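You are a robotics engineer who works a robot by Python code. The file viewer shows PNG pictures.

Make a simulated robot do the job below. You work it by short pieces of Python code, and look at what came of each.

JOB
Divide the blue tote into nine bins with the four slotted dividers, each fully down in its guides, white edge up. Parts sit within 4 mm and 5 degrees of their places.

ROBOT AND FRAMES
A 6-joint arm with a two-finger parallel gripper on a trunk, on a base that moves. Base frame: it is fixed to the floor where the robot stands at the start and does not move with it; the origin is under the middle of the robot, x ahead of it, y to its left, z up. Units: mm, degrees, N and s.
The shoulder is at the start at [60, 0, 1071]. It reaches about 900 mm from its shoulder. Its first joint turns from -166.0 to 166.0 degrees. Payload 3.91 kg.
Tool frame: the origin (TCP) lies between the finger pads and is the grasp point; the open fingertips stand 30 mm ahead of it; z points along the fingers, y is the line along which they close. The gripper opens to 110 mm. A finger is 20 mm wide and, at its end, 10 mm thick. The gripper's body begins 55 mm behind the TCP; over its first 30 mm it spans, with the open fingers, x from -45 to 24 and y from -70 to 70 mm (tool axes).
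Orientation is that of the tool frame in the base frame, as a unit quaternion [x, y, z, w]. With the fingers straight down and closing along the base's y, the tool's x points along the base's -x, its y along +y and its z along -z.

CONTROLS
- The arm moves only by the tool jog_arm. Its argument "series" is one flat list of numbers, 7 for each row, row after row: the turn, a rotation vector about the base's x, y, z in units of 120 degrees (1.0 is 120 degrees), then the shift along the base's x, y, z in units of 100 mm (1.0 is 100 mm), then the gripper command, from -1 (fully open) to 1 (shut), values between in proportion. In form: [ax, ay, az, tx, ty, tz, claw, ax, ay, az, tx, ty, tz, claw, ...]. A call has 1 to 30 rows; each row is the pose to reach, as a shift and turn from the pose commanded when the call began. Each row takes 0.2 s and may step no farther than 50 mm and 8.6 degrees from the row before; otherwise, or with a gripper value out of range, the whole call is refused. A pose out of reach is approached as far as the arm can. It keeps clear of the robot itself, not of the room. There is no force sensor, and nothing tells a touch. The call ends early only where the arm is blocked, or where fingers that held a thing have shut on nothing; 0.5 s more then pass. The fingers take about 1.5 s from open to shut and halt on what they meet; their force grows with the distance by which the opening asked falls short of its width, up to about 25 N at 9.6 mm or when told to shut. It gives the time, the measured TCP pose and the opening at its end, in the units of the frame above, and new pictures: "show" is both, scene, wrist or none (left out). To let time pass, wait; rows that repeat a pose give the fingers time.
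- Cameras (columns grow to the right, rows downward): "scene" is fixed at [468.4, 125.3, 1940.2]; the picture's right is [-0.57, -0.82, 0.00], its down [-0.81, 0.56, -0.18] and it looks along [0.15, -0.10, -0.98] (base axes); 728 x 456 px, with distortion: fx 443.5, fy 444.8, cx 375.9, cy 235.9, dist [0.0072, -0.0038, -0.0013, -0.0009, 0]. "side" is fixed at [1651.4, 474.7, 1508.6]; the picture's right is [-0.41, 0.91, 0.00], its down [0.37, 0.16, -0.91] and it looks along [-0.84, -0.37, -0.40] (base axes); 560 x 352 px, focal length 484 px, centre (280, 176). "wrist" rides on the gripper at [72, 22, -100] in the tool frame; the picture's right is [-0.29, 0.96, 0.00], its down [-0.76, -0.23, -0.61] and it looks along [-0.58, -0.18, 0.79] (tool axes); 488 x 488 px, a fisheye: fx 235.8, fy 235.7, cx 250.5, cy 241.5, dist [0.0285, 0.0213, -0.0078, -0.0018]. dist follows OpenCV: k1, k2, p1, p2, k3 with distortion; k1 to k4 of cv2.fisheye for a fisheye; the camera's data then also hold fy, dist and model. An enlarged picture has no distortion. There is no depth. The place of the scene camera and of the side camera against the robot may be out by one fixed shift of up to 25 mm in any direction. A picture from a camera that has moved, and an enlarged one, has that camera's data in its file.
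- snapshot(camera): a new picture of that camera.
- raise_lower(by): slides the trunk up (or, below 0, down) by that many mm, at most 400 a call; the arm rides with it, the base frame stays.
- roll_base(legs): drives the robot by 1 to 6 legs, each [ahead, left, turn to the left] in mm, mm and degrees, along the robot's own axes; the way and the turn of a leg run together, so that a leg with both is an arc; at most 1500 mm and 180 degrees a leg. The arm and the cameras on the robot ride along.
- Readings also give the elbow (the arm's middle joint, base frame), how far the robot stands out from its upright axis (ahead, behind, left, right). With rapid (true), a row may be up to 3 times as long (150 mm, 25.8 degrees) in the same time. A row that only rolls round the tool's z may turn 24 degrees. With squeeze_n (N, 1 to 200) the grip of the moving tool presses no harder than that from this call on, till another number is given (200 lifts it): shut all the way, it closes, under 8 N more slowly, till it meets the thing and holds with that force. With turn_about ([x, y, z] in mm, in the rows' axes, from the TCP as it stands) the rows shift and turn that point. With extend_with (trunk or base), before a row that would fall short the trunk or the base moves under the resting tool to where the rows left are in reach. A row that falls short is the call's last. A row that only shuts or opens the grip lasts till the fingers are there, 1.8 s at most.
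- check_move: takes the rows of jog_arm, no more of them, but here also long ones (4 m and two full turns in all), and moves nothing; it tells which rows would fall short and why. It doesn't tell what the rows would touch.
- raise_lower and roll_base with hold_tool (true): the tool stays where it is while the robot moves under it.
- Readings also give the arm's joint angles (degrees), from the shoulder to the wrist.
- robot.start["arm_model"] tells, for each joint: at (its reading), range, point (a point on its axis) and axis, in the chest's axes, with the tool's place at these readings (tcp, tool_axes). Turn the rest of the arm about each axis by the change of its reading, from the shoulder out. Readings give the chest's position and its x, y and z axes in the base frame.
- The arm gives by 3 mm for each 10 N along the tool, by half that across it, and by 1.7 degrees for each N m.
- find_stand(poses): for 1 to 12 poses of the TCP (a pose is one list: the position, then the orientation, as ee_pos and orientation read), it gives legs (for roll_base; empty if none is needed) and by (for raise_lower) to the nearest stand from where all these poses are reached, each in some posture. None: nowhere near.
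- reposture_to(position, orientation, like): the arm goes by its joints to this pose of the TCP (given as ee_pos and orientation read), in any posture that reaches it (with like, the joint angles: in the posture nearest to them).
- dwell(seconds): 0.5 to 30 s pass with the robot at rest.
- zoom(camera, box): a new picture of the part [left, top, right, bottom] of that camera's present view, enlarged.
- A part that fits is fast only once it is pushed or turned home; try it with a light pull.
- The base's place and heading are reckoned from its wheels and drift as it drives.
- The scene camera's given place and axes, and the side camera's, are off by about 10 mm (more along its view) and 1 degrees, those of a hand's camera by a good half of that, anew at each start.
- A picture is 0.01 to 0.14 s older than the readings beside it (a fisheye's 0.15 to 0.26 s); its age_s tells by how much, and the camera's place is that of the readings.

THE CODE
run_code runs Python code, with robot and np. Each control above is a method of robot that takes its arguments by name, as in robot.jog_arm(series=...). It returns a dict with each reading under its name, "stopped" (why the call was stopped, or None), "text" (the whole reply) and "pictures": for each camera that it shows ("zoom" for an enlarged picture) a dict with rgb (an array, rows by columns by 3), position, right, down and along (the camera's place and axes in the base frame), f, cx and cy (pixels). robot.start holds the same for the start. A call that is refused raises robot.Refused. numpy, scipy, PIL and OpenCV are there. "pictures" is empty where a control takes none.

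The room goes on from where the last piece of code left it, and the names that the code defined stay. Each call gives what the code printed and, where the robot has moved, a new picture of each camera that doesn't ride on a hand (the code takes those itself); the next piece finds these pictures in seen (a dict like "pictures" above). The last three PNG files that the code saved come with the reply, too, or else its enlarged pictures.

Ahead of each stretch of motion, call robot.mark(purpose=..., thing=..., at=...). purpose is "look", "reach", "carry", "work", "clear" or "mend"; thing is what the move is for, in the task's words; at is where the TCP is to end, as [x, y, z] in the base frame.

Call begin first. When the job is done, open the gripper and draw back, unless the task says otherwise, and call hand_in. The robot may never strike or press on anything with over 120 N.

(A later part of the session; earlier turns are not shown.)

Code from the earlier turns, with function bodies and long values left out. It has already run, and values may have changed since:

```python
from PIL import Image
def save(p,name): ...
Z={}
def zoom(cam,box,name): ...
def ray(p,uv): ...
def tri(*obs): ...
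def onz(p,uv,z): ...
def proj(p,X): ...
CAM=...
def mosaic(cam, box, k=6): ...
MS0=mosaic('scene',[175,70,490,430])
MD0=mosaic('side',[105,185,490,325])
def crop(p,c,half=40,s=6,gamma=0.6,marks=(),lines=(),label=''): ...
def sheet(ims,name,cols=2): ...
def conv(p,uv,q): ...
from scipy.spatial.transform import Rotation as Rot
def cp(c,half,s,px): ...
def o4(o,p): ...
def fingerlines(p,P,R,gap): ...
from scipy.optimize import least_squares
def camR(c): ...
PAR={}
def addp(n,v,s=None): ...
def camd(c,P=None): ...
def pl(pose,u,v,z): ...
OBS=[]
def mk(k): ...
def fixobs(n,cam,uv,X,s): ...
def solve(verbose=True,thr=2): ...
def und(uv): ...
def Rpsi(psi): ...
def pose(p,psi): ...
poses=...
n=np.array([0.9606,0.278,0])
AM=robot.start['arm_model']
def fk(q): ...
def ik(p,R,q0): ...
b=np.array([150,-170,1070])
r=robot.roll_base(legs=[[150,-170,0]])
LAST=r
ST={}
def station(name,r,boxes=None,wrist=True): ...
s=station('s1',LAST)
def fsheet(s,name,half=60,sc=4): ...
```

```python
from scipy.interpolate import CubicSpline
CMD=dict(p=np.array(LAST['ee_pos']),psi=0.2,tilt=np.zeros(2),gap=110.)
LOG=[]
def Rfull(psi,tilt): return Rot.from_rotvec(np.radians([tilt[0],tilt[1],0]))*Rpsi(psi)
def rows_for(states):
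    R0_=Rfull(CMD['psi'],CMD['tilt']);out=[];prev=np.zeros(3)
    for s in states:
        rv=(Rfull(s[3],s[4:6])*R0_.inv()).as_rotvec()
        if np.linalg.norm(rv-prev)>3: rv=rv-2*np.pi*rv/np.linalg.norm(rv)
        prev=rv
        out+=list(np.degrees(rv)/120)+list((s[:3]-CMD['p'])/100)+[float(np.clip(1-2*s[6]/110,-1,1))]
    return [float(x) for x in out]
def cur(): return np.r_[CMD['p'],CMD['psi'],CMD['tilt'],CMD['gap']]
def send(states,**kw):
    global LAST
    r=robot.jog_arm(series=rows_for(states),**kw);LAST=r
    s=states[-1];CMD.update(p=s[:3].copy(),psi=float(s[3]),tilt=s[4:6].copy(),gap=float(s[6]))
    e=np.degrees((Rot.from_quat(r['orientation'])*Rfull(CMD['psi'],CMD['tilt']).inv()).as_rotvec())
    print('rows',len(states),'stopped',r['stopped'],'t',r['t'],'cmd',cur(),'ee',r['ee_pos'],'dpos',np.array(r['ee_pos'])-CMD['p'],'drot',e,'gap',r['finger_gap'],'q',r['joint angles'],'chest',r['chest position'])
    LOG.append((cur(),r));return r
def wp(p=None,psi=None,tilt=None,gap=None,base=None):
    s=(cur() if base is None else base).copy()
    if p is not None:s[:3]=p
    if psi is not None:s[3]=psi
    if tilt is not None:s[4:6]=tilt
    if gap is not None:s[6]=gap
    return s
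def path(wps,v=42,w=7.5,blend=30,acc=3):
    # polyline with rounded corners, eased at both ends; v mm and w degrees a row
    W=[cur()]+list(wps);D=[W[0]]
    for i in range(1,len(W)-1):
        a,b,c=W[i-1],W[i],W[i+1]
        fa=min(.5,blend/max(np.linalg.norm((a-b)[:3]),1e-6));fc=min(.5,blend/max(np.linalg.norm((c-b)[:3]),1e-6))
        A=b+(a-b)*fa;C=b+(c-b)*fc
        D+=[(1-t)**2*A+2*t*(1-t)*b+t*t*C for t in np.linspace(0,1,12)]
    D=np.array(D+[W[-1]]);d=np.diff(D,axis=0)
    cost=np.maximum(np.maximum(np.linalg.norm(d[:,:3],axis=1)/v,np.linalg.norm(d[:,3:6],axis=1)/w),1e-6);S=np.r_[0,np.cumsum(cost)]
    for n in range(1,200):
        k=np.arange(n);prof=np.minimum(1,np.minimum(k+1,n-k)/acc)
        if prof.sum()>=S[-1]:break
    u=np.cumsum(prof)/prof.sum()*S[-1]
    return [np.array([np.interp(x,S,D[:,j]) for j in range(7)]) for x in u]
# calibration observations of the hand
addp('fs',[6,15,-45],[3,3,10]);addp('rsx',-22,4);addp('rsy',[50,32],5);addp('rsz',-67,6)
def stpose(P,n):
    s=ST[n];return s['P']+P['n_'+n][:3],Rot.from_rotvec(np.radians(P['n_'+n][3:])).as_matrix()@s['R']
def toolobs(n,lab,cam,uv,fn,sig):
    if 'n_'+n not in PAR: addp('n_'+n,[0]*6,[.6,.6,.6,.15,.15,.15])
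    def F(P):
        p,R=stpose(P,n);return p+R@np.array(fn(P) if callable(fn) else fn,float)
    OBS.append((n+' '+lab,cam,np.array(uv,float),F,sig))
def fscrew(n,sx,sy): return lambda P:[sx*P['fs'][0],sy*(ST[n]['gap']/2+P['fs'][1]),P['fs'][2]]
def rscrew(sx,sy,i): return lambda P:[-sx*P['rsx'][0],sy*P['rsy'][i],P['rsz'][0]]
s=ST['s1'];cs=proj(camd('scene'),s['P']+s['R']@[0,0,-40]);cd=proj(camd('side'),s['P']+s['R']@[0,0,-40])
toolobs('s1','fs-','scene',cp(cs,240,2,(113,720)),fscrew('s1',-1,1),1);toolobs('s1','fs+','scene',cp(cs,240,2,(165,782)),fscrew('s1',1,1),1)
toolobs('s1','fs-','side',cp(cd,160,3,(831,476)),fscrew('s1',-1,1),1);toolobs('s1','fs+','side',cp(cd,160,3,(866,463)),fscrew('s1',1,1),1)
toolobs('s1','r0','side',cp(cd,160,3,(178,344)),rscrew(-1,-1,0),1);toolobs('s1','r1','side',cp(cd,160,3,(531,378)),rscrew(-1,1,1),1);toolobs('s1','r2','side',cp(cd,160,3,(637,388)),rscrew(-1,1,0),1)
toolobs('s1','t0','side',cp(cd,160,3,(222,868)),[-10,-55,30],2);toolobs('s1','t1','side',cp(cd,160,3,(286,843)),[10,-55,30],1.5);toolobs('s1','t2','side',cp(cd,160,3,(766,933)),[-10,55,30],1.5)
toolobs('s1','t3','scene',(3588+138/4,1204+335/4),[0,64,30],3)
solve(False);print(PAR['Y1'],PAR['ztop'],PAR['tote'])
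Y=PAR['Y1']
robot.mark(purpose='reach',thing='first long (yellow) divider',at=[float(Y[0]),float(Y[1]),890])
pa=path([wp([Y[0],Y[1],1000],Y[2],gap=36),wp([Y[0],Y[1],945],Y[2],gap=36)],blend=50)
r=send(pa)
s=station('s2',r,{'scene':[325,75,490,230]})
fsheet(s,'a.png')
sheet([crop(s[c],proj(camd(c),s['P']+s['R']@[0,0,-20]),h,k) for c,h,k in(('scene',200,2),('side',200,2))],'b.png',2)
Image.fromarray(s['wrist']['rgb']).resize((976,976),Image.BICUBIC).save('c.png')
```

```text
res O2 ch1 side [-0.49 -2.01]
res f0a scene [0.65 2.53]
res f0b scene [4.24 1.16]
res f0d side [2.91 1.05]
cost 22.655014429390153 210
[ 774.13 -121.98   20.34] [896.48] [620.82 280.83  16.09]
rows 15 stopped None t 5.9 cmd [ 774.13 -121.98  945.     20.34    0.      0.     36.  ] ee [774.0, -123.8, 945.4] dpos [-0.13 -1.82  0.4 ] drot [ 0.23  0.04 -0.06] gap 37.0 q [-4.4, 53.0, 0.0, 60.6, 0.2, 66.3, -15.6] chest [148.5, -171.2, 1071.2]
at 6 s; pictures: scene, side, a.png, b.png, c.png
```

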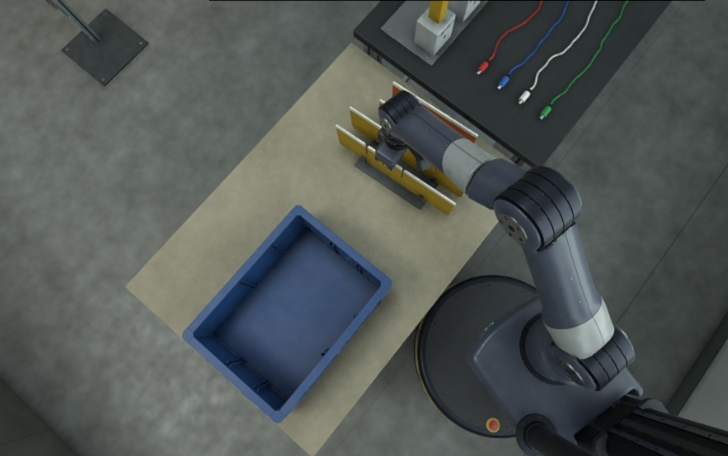

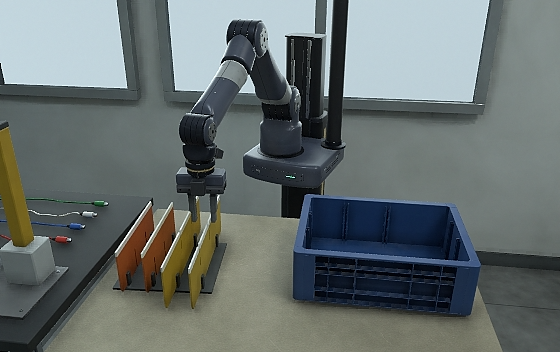

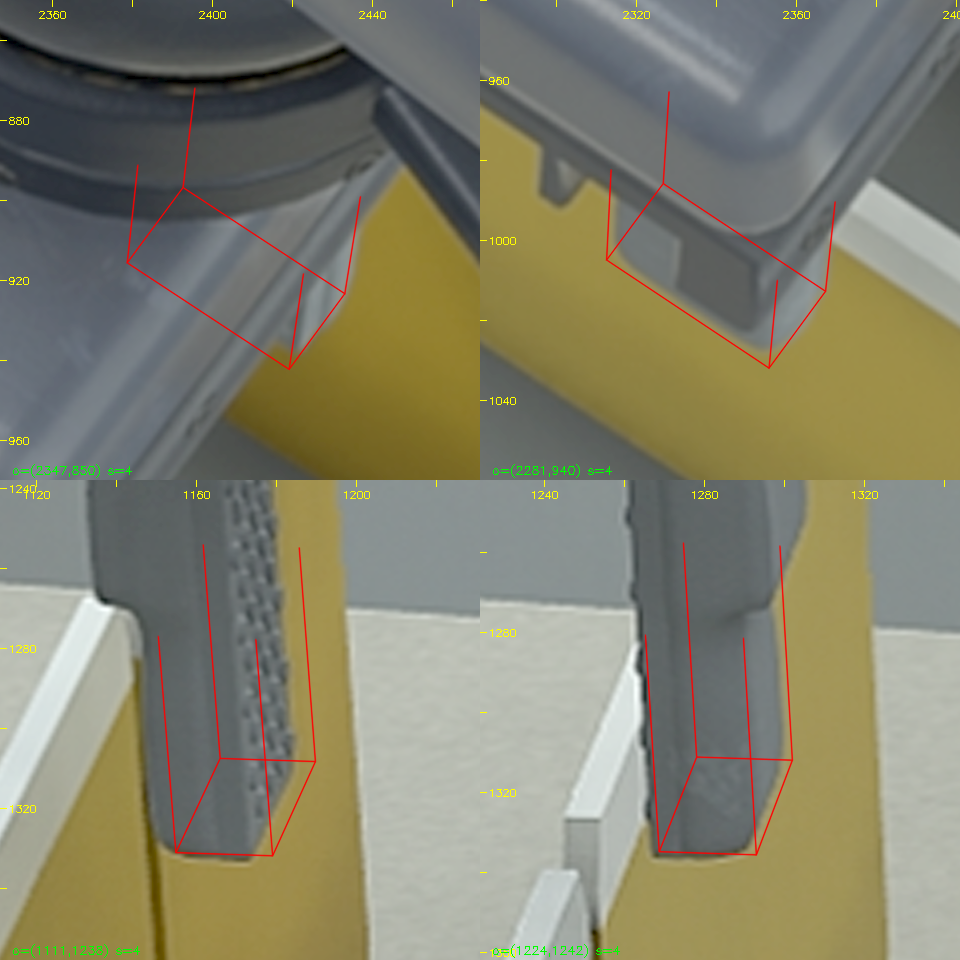

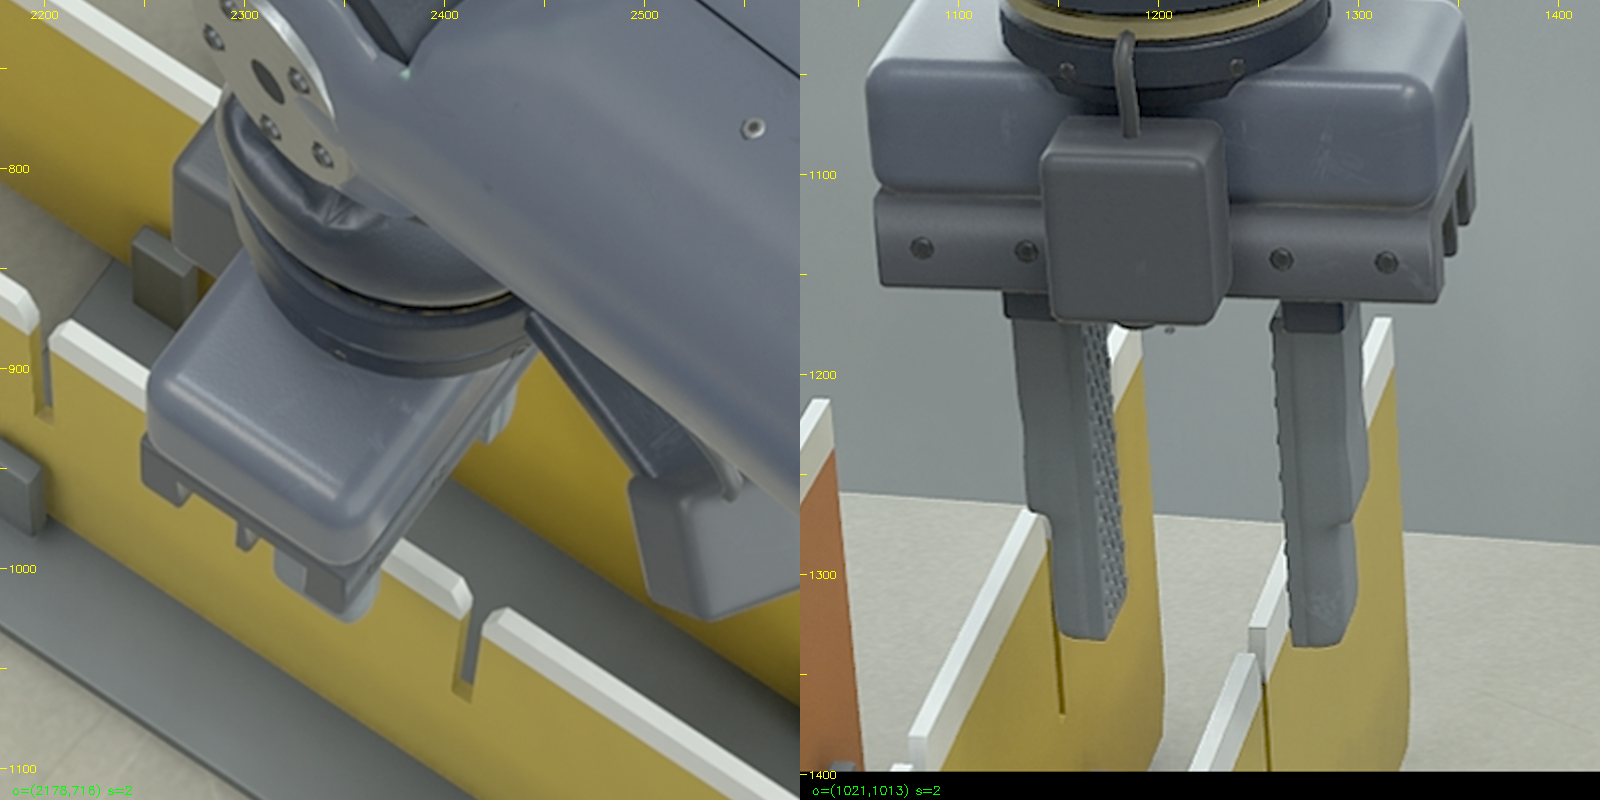

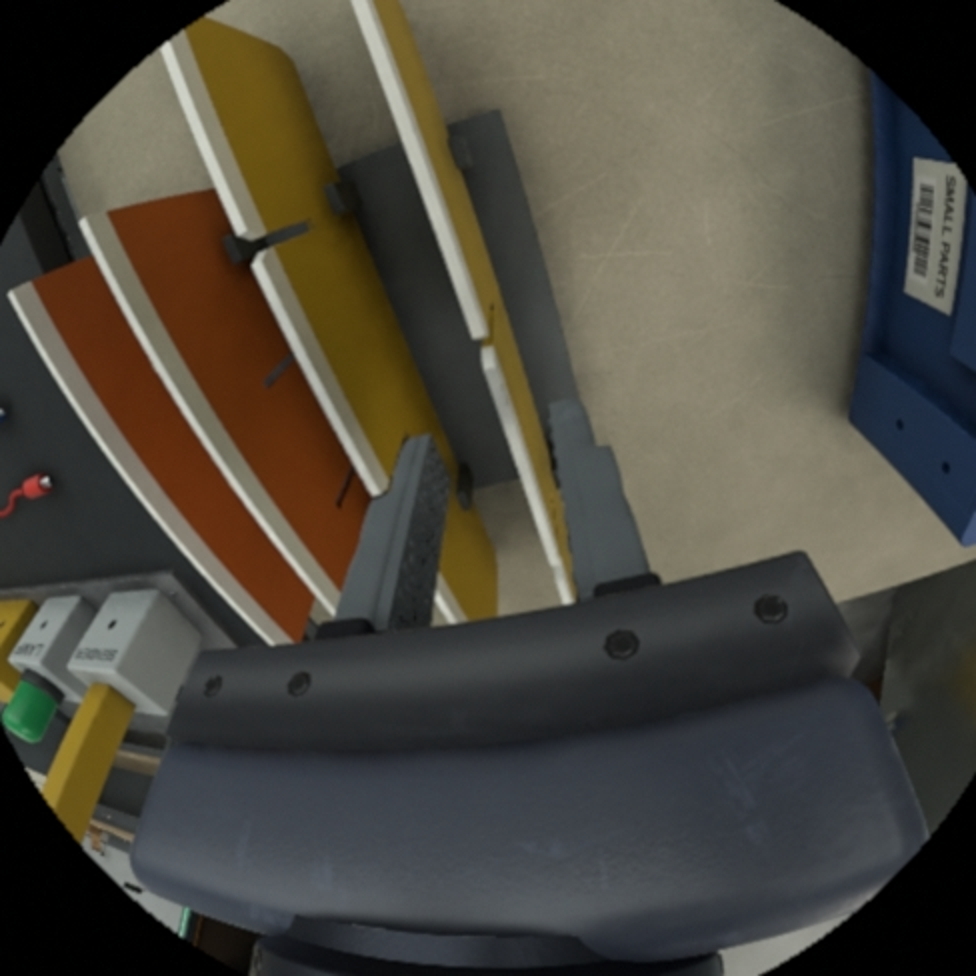

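```python
def oo(o,s,p): return np.array(o)+np.array(p)/s
for lab,px,sy,i in[('r0',(122,247),-1,0),('r1',(226,251),-1,1),('r2',(481,259),1,1),('r3',(586,262),1,0)]: toolobs('s2',lab,'side',oo((1021,1013),2,px),rscrew(-1,sy,i),.7)
toolobs('s2','t0','side',oo((1111,1238),4,(251,381)),[-10,-19.5,30],1);toolobs('s2','t1','side',oo((1224,1242),4,(174,377)),[-10,19.5,30],1)
addp('re',[21,58,-55],[3,5,2])
def rend(sx,sy): return lambda P:[sx*P['re'][0],sy*P['re'][1],P['re'][2]]
toolobs('s2','e-','scene',oo((2178,716),2,(142,479)),rend(-1,1),1);toolobs('s2','e+','scene',oo((2178,716),2,(344,612)),rend(1,1),1)
toolobs('s1','e-','scene',cp(cs,240,2,(147,551)),rend(-1,1),1);toolobs('s1','e+','scene',cp(cs,240,2,(362,803)),rend(1,1),1)
OBS[:]=[(n,c,uv,fn,s*(3 if n.startswith('f0') else 1)) for n,c,uv,fn,s in OBS]
solve()
def local(pose,X):
    a=np.radians(pose[2]);d=np.array(X[:2])-pose[:2];return np.array([d[0]*np.cos(a)+d[1]*np.sin(a),-d[0]*np.sin(a)+d[1]*np.cos(a),X[2]])
print(local(PAR['Y1'],stpose(PAR,'s2')[0]))
```

```text
scene_t [-1.49  8.1  -0.15] +- [7.04 7.31 7.14]
scene_r [-0.5  -1.33  0.26] +- [0.07 0.07 0.1 ]
side_t [ 2.01 -5.02 -5.15] +- [7.13 7.37 7.11]
side_r [0.25 0.17 0.25] +- [0.03 0.04 0.1 ]
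shift [ 0.51  2.79 -5.31] +- [7.02 7.29 7.16]
tote [618.83 280.81  16.29] +- [0.99 1.06 0.1 ]
zrim [917.02] +- [0.61]
zg [906.98] +- [0.61]
hw [129.91] +- [0.26]
hl [180.99] +- [0.34]
ch [6.28] +- [0.11]
rib [8.15] +- [0.11]
rs [5.66] +- [0.07]
gA [ 24.05 -57.99] +- [0.16 0.19]
gC [-84.99  25.  ] +- [0.22 0.17]
ztop [897.] +- [0.6]
H [111.78] +- [0.43]
LY [358.96] +- [0.69]
LO [257.02] +- [0.52]
Y1 [ 773.37 -120.97   20.55] +- [0.66 0.66 0.11]
Y1lean [-0.07] +- [0.32]
Y2 [ 794.51 -177.18   20.56] +- [0.67 0.66 0.11]
Y2lean [0.13] +- [0.32]
O1 [ 815.6  -233.33   20.58] +- [0.69 0.68 0.12]
O1lean [0.17] +- [0.34]
O2 [ 836.67 -289.5    20.62] +- [0.73 0.72 0.12]
O2lean [0.] +- [0.34]
cx_ [6.16] +- [0.35]
cz_ [11.85] +- [0.5]
fs [  5.56  16.02 -48.71] +- [0.19 0.48 0.55]
rsx [-23.77] +- [0.75]
rsy [45.83 25.19] +- [0.2  0.19]
rsz [-64.23] +- [0.46]
n_s1 [-0.08  0.23  0.02 -0.02 -0.01  0.07] +- [0.56 0.58 0.49 0.13 0.14 0.14]
n_s2 [ 0.03 -0.16 -0.04  0.01  0.02  0.  ] +- [0.57 0.58 0.5  0.12 0.14 0.14]
re [ 22.66  54.64 -55.41] +- [0.17 0.63 1.31]
res O2 ch1 side [-0.49 -2.02]
res f0a scene [-1.63  3.97]
res f0b scene [2.05 2.68]
res f0c side [2.99 1.4 ]
res f0d side [4.38 1.4 ]
res s1 t1 side [ 2.05 -0.12]
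cost 23.833100905741997 239
[ -0.43  -3.03 945.36]
at 6 s; pictures: none, as the robot has not moved
```

```python
CMD['p']=stpose(PAR,'s2')[0].copy()
Y=PAR['Y1']
pa=path([wp([Y[0],Y[1],925],Y[2]),wp([Y[0],Y[1],885],Y[2])],v=25,acc=2,blend=10)
pa+=[pa[-1].copy(),wp(gap=0,base=pa[-1])]
r=send(pa)
s=station('s3',r,{'scene':[325,75,490,230],'side':[105,170,245,325]})
def divlines(C,p,R,L,H=112,top=0):
    # p,R: frame at the middle of the top edge, x along, z up
    c=[(-L/2,0),(L/2,0),(L/2,-H+12),(L/2-6,-H),(-L/2+6,-H),(-L/2,-H+12)]
    u=[proj(C,p+R@np.array([x,0,z])) for x,z in c];return [(u[i],u[(i+1)%6]) for i in range(6)]
Rz=lambda a:Rot.from_euler('z',a,degrees=True).as_matrix()
pY=np.array([Y[0],Y[1],897.]);RY=Rz(Y[2])
ims=[crop(s[c],proj(camd(c),pY+RY@[x,0,z]),40,4,.8,lines=divlines(camd(c),pY,RY,359)) for c in CAM for x,z in[(179.5,0),(-179.5,0),(176,-106),(-176,-106)]]
sheet(ims,'a.png',4)
sheet([crop(s[c],proj(camd(c),s['P']+s['R']@[0,0,-20]),h,k) for c,h,k in(('scene',200,2),('side',200,2))],'b.png',2)
Image.fromarray(s['wrist']['rgb']).resize((976,976),Image.BICUBIC).save('c.png')
```

```text
rows 6 stopped None t 8.0 cmd [ 773.37 -120.97  885.     20.55    0.      0.      0.  ] ee [774.0, -120.5, 885.8] dpos [0.63 0.47 0.8 ] drot [-0.11 -0.02  0.19] gap 3.1 q [-4.9, 58.4, 0.0, 62.0, -0.1, 59.6, -15.6] chest [148.5, -171.2, 1071.2]
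at 8 s; pictures: scene, side, a.png, b.png, c.png
```

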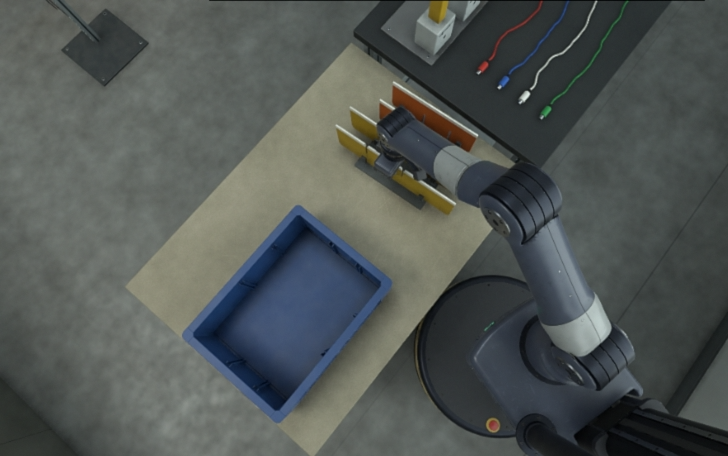

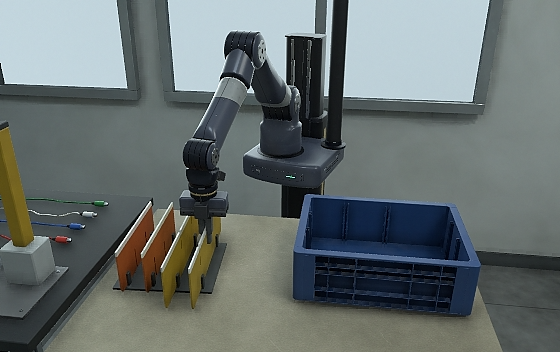

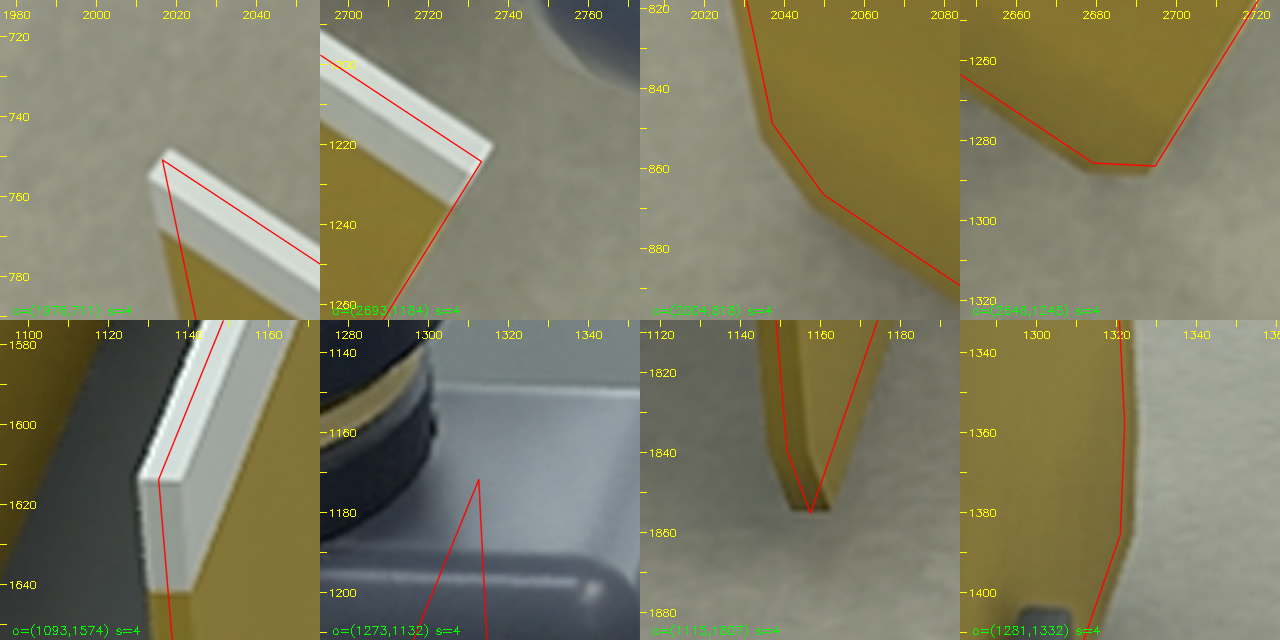

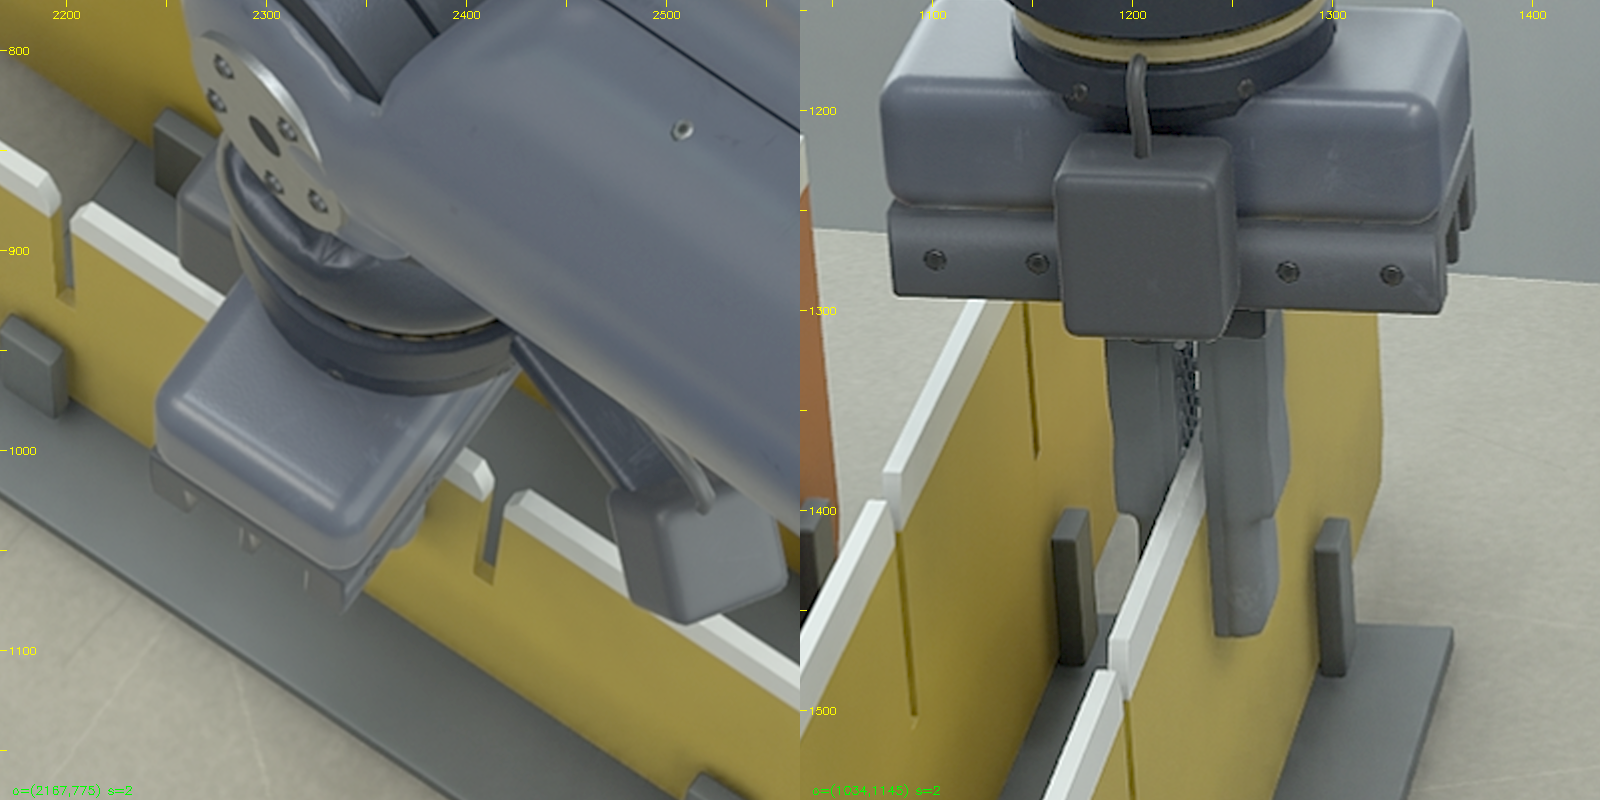

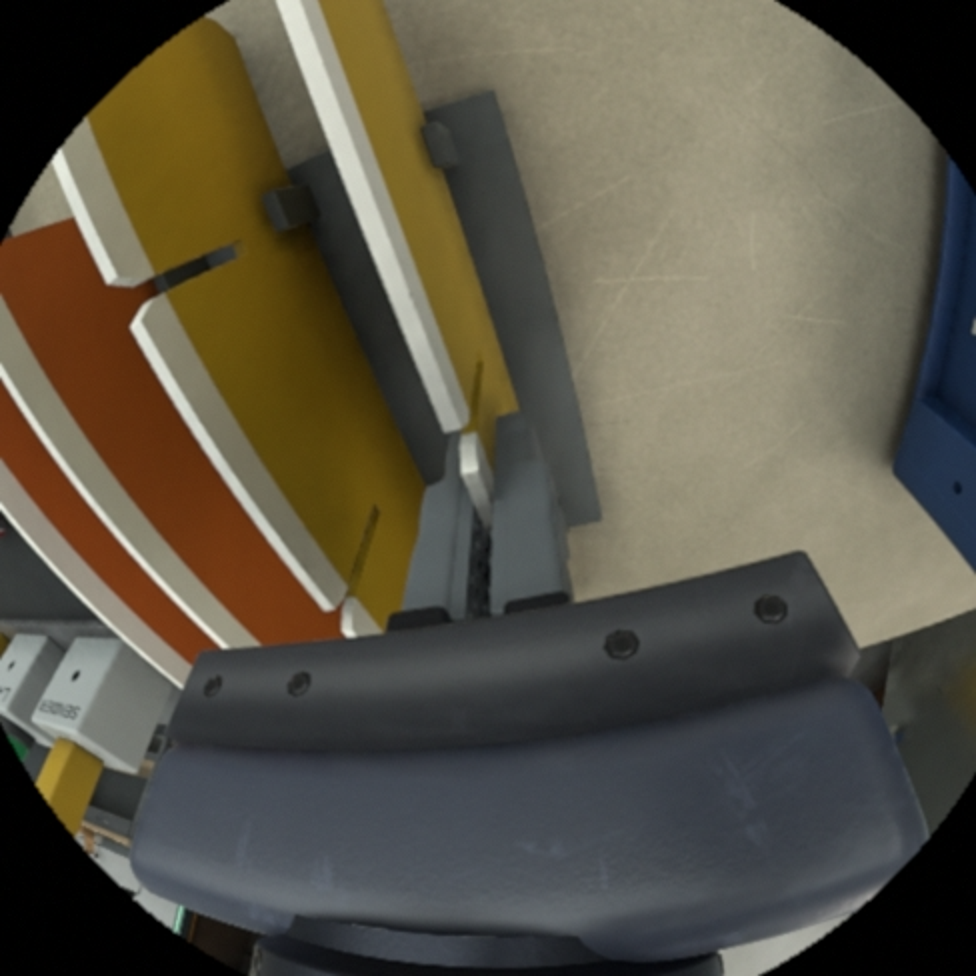

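```python
for lab,px,sy,i in[('r0',(135,259),-1,0),('r1',(237,263),-1,1),('r2',(488,271),1,1),('r3',(591,274),1,0)]: toolobs('s3',lab,'side',oo((1034,1145),2,px),rscrew(-1,sy,i),.7)
toolobs('s3','e+','scene',oo((2167,775),2,(343,613)),rend(1,1),1)
T=PAR['tote'];G=pl(T,-58,0,1027);psi=T[2]-90
robot.mark(purpose='carry',thing='first long (yellow) divider',at=[float(G[0]),float(G[1]),890])
w1=wp([CMD['p'][0],CMD['p'][1],1055]);w2=wp([G[0],G[1],1055],psi);w3=wp(G,psi)
pa=path([w1,w2,w3],v=36,w=7,blend=35);print(np.array(pa)[:,:4])
r=send(pa)
TB={'scene':[175,195,410,435],'side':[275,120,495,290]}
s=station('s4',r,TB)
def divsheet(s,p,R,L,name,half=40,sc=4,lines=True):
    ims=[crop(s[c],proj(camd(c),p+R@[x,0,z]),half,sc,.7,lines=divlines(camd(c),p,R,L) if lines else ()) for c in CAM for x,z in[(L/2,0),(-L/2,0),(L/2-3,-106),(-L/2+3,-106)]]
    sheet(ims,name,4)
pD=G+[0,0,12];RD=Rz(psi)
divsheet(s,pD,RD,359,'a.png')
sheet([crop(s[c],proj(camd(c),s['P']+s['R']@[0,0,-20]),h,k) for c,h,k in(('scene',200,2),('side',200,2))],'b.png',2)
Image.fromarray(s['wrist']['rgb']).resize((976,976),Image.BICUBIC).save('c.png')
```

```text
[[ 773.37 -120.97  896.55   20.55]
 [ 773.37 -120.97  919.64   20.55]
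 [ 773.37 -120.97  954.29   20.55]
 [ 773.37 -120.97  988.93   20.55]
 [ 773.29 -120.82 1023.57   20.51]
 [ 765.28 -106.13 1051.65   16.92]
 [ 750.26  -78.58 1055.     10.18]
 [ 735.23  -51.03 1055.      3.44]
 [ 720.21  -23.47 1055.     -3.29]
 [ 705.19    4.08 1055.    -10.03]
 [ 690.16   31.63 1055.    -16.76]
 [ 675.14   59.18 1055.    -23.5 ]
 [ 660.11   86.74 1055.    -30.24]
 [ 645.09  114.29 1055.    -36.97]
 [ 630.07  141.84 1055.    -43.71]
 [ 615.04  169.39 1055.    -50.45]
 [ 600.02  196.94 1055.    -57.18]
 [ 584.99  224.5  1055.    -63.92]
 [ 569.97  252.05 1053.16  -70.66]
 [ 563.16  264.54 1038.55  -73.71]
 [ 563.16  264.54 1027.    -73.71]]
rows 21 stopped None t 12.7 cmd [ 563.16  264.54 1027.    -73.71    0.      0.      0.  ] ee [562.9, 265.1, 1026.0] dpos [-0.26  0.56 -1.  ] drot [0.   0.   0.22] gap 3.1 q [-50.4, 46.7, 0.0, 57.2, 0.0, 76.0, 124.3] chest [147.0, -170.9, 1070.8]
at 13 s; pictures: scene, side, a.png, b.png, c.png
```

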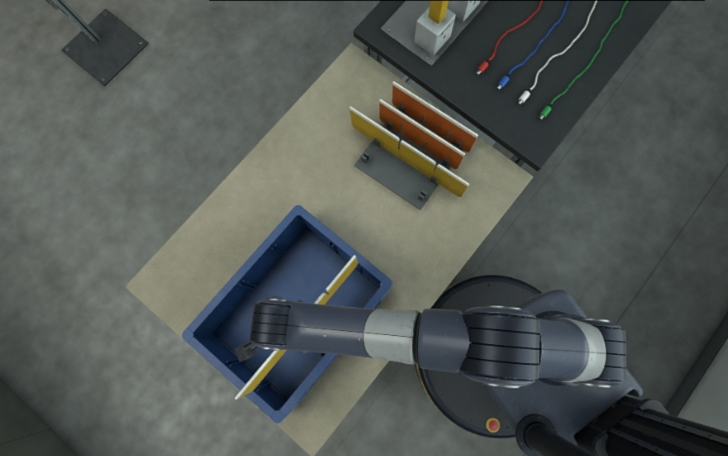

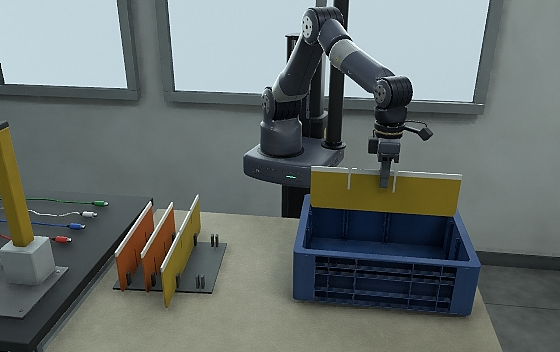

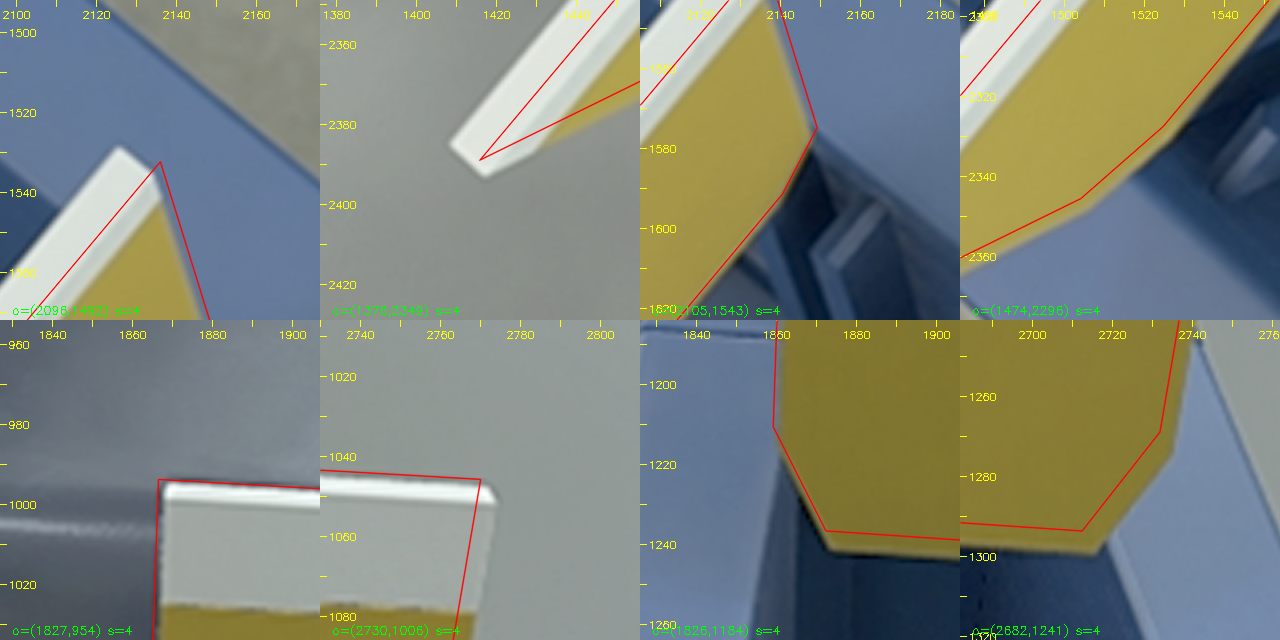

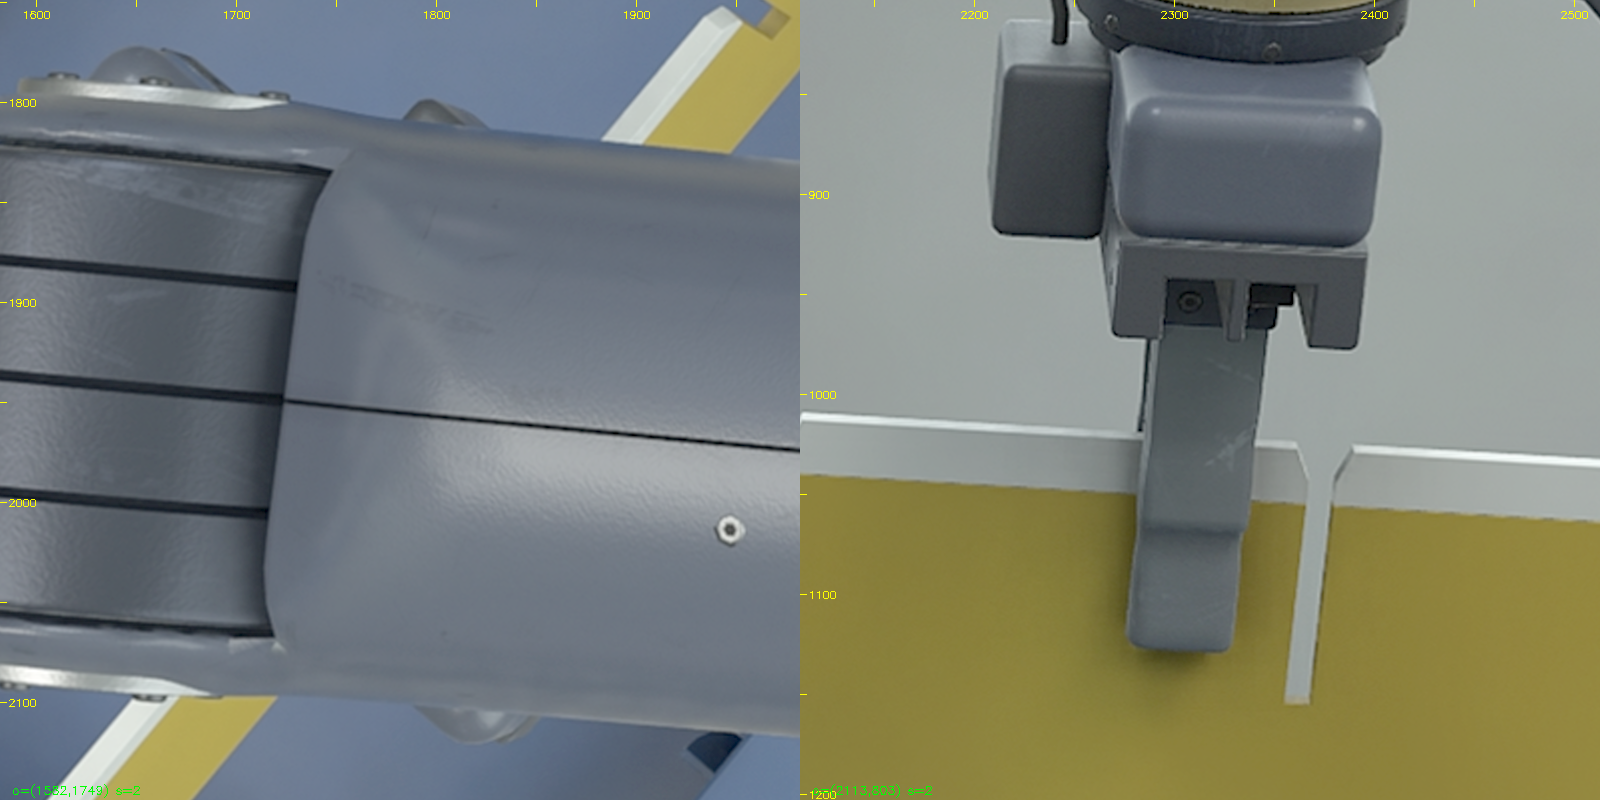

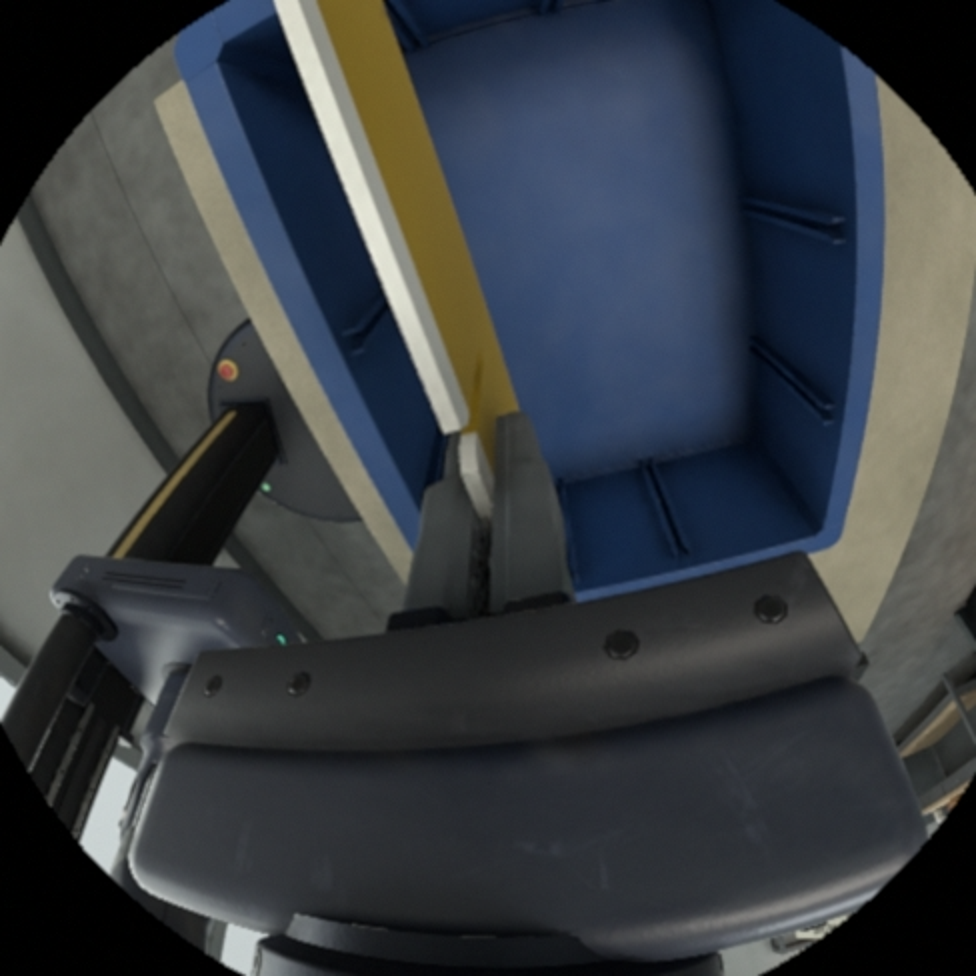

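```python
def fitdiv(p,R,L,picks,half=40,sc=4):
    # picks: (cam, crop index, pixel, local point)
    cen=[(L/2,0),(-L/2,0),(L/2-3,-106),(-L/2+3,-106)]
    ob=[(camd(c),cp(proj(camd(c),p+R@[cen[i][0],0,cen[i][1]]),half,sc,px),np.array(X,float)) for c,i,px,X in picks]
    def f(x):
        Q=R@Rot.from_rotvec(np.radians(x[3:])).as_matrix();return np.concatenate([proj(C,p+R@x[:3]+Q@X)-uv for C,uv,X in ob]+[x[3:]*.7])
    o=least_squares(f,np.zeros(6));x=o.x;Q=Rot.from_rotvec(np.radians(x[3:])).as_matrix()
    print('offset (local)',x,'rms',np.sqrt((o.fun**2).mean()),'max',np.abs(o.fun).max())
    for X in[(L/2,0,0),(-L/2,0,0),(L/2,0,-112),(-L/2,0,-112)]: print(X,x[:3]+Q@X-X)
    return x
h=179.5
x=fitdiv(pD,RD,359,[('scene',0,(136.5,161),(h,0,0)),('scene',1,(147,161.5),(-h,0,0)),('scene',2,(176,136),(h,-1.9,-100)),('scene',2,(143,200),(h-6,-1.9,-112)),('scene',3,(210,142),(-h,-1.9,-100)),('scene',3,(128,213),(-h+6,-1.9,-112)),
('side',0,(165,170),(h,0,0)),('side',1,(172,175),(-h,0,0)),('side',2,(190,231),(h-6,1.9,-112)),('side',3,(213,133),(-h,1.9,-100)),('side',3,(137,234),(-h+6,1.9,-112))])
# tote floor height from the guides' feet
print(onz(camd('side'),(1788+341/4,1325+388/4),790),[ (z,local(T,onz(camd('scene'),(1932+356/4,1418+428/4),z))) for z in (783,787,791,795)])
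print([ (z,local(T,onz(camd('side'),conv(Z['d_tote'],(220,142),MD0),z))) for z in (783,787,791,795)])
sheet([crop(MD0,proj(camd('side'),pl(T,-122,-85,790)),60,4,marks=[proj(camd('side'),pl(T,-122,-85,z)) for z in(785,790,795)]),crop(MS0,proj(camd('scene'),pl(T,24,173,790)),60,4,marks=[proj(camd('scene'),pl(T,24-6.5,173,z)) for z in(785,790,795)])],'a.png')
```

```text
offset (local) [-0.99  1.21 -0.91 -0.04 -0.07  0.13] rms 7.726620575590913 max 20.732884315917545
(179.5, 0, 0) [-0.99  1.61 -0.69]
(-179.5, 0, 0) [-0.99  0.8  -1.13]
(179.5, 0, -112) [-0.85  1.53 -0.69]
(-179.5, 0, -112) [-0.85  0.72 -1.13]
[539.1   75.62 790.  ] [(783, array([  19.63, -173.76,  783.  ])), (787, array([  18.92, -173.49,  787.  ])), (791, array([  18.2 , -173.22,  791.  ])), (795, array([  17.49, -172.95,  795.  ]))]
[(783, array([-142.4,  -30.3,  783. ])), (787, array([-135.74,  -30.73,  787.  ])), (791, array([-129.09,  -31.16,  791.  ])), (795, array([-122.43,  -31.58,  795.  ]))]
at 13 s; pictures: a.png
```

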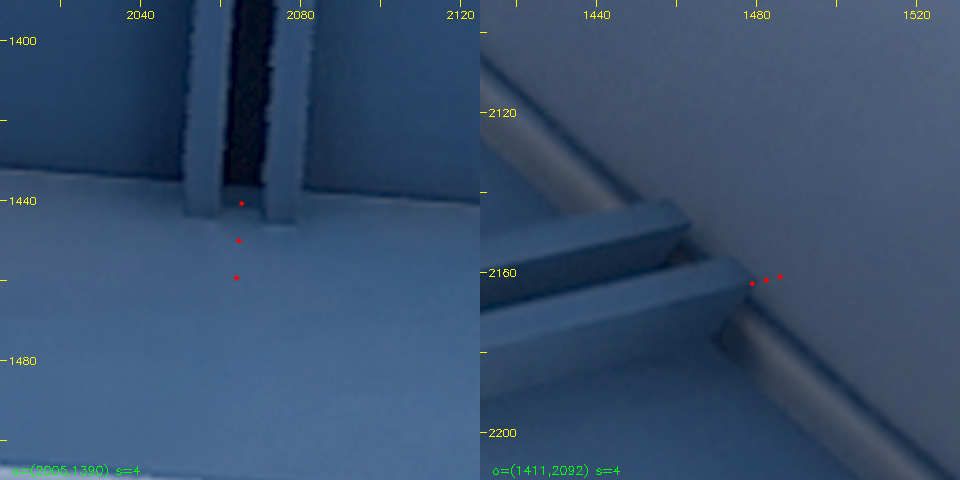

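```python
picks=[('scene',0,(136.5,161),(h,0,0)),('scene',1,(147,161.5),(-h,0,0)),('scene',2,(176,136),(h,-1.9,-100)),('scene',2,(143,200),(h-6,-1.9,-112)),('scene',3,(210,142),(-h,-1.9,-100)),('scene',3,(128,213),(-h+6,-1.9,-112)),
('side',0,(165,170),(h,0,0)),('side',1,(172,175),(-h,0,0)),('side',2,(190,231),(h-6,1.9,-112)),('side',3,(213,133),(-h,1.9,-100)),('side',3,(137,234),(-h+6,1.9,-112))]
cen=[(h,0),(-h,0),(h-3,-106),(-h+3,-106)]
print(h,x,pD)
Q=RD@Rot.from_rotvec(np.radians(x[3:])).as_matrix()
for c,i,px,X in picks:
    uv=cp(proj(camd(c),pD+RD@[cen[i][0],0,cen[i][1]]),40,4,px)
    print(c,i,uv,proj(camd(c),pD+RD@X)-uv,proj(camd(c),pD+RD@x[:3]+Q@X)-uv)
x=fitdiv(pD,RD,359,picks)
```

```text
179.5 [-0.99  1.21 -0.91 -0.04 -0.07  0.13] [ 563.16  264.54 1039.  ]
scene 0 [2130.12 1532.25] [5.86 0.07] [ 0.48 -0.35]
scene 1 [1412.75 2389.38] [ 3.14 -0.47] [ 0.32 -0.19]
scene 2 [2149. 1577.] [4.04 0.97] [-0.46  0.42]
scene 2 [2140.75 1593.  ] [3.57 1.54] [-0.8   0.99]
scene 3 [1526.5 2331.5] [-18.5  17.6] [-20.73  17.74]
scene 3 [1506.   2349.25] [ 22.58 -18.26] [ 20.37 -18.13]
side 0 [1868.25  996.5 ] [-1.74 -2.76] [0.3 0.4]
side 1 [2773.   1049.75] [-2.94 -4.02] [-0.4  -0.45]
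side 2 [1873.5  1241.75] [-1.48 -3.1 ] [0.2 0.1]
side 3 [2735.25 1274.25] [-2.48 -3.21] [-0.37  0.22]
side 3 [2716.25 1299.5 ] [-2.98 -3.69] [-0.91 -0.29]
offset (local) [-0.99  1.21 -0.91 -0.04 -0.07  0.13] rms 7.726620575590913 max 20.732884315917545
(179.5, 0, 0) [-0.99  1.61 -0.69]
(-179.5, 0, 0) [-0.99  0.8  -1.13]
(179.5, 0, -112) [-0.85  1.53 -0.69]
(-179.5, 0, -112) [-0.85  0.72 -1.13]
at 13 s; pictures: none, as the robot has not moved
```

```python
picks[4]=('scene',3,(128,213),(-h,-1.9,-100));picks[5]=('scene',3,(210,142),(-h+6,-1.9,-112))
x=fitdiv(pD,RD,359,picks)
d=-(RD@x[:3]);g=CMD['p']+[d[0],d[1],0];ps=CMD['psi']-x[5]
robot.mark(purpose='carry',thing='first long (yellow) divider',at=[float(g[0]),float(g[1]),891])
zs=[1023,1016,1009,1002,994,982,967,950,934,920,909,901,896,893,891]
pa=[wp([g[0],g[1],z],ps) for z in zs]
r=send(pa)
s=station('s5',r,TB)
pD=pl(T,-58,0,905)
divsheet(s,pD,RD,359,'a.png')
Image.fromarray(s['wrist']['rgb']).resize((976,976),Image.BICUBIC).save('c.png')
```

```text
offset (local) [-1.06  1.26 -0.85 -0.09 -0.11  0.13] rms 0.3960909739347784 max 0.9700948082245304
(179.5, 0, 0) [-1.06  1.67 -0.5 ]
(-179.5, 0, 0) [-1.06  0.85 -1.19]
(179.5, 0, -112) [-0.84  1.49 -0.5 ]
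(-179.5, 0, -112) [-0.84  0.68 -1.19]
rows 15 stopped None t 15.9 cmd [562.25 263.17 891.   -73.84   0.     0.     0.  ] ee [563.3, 265.2, 894.3] dpos [1.05 2.03 3.3 ] drot [ 0.09 -0.07  0.35] gap 3.1 q [-50.4, 56.9, 0.0, 63.6, 0.1, 59.4, 124.2] chest [146.9, -171.1, 1070.9]
at 16 s; pictures: scene, side, a.png, c.png
```

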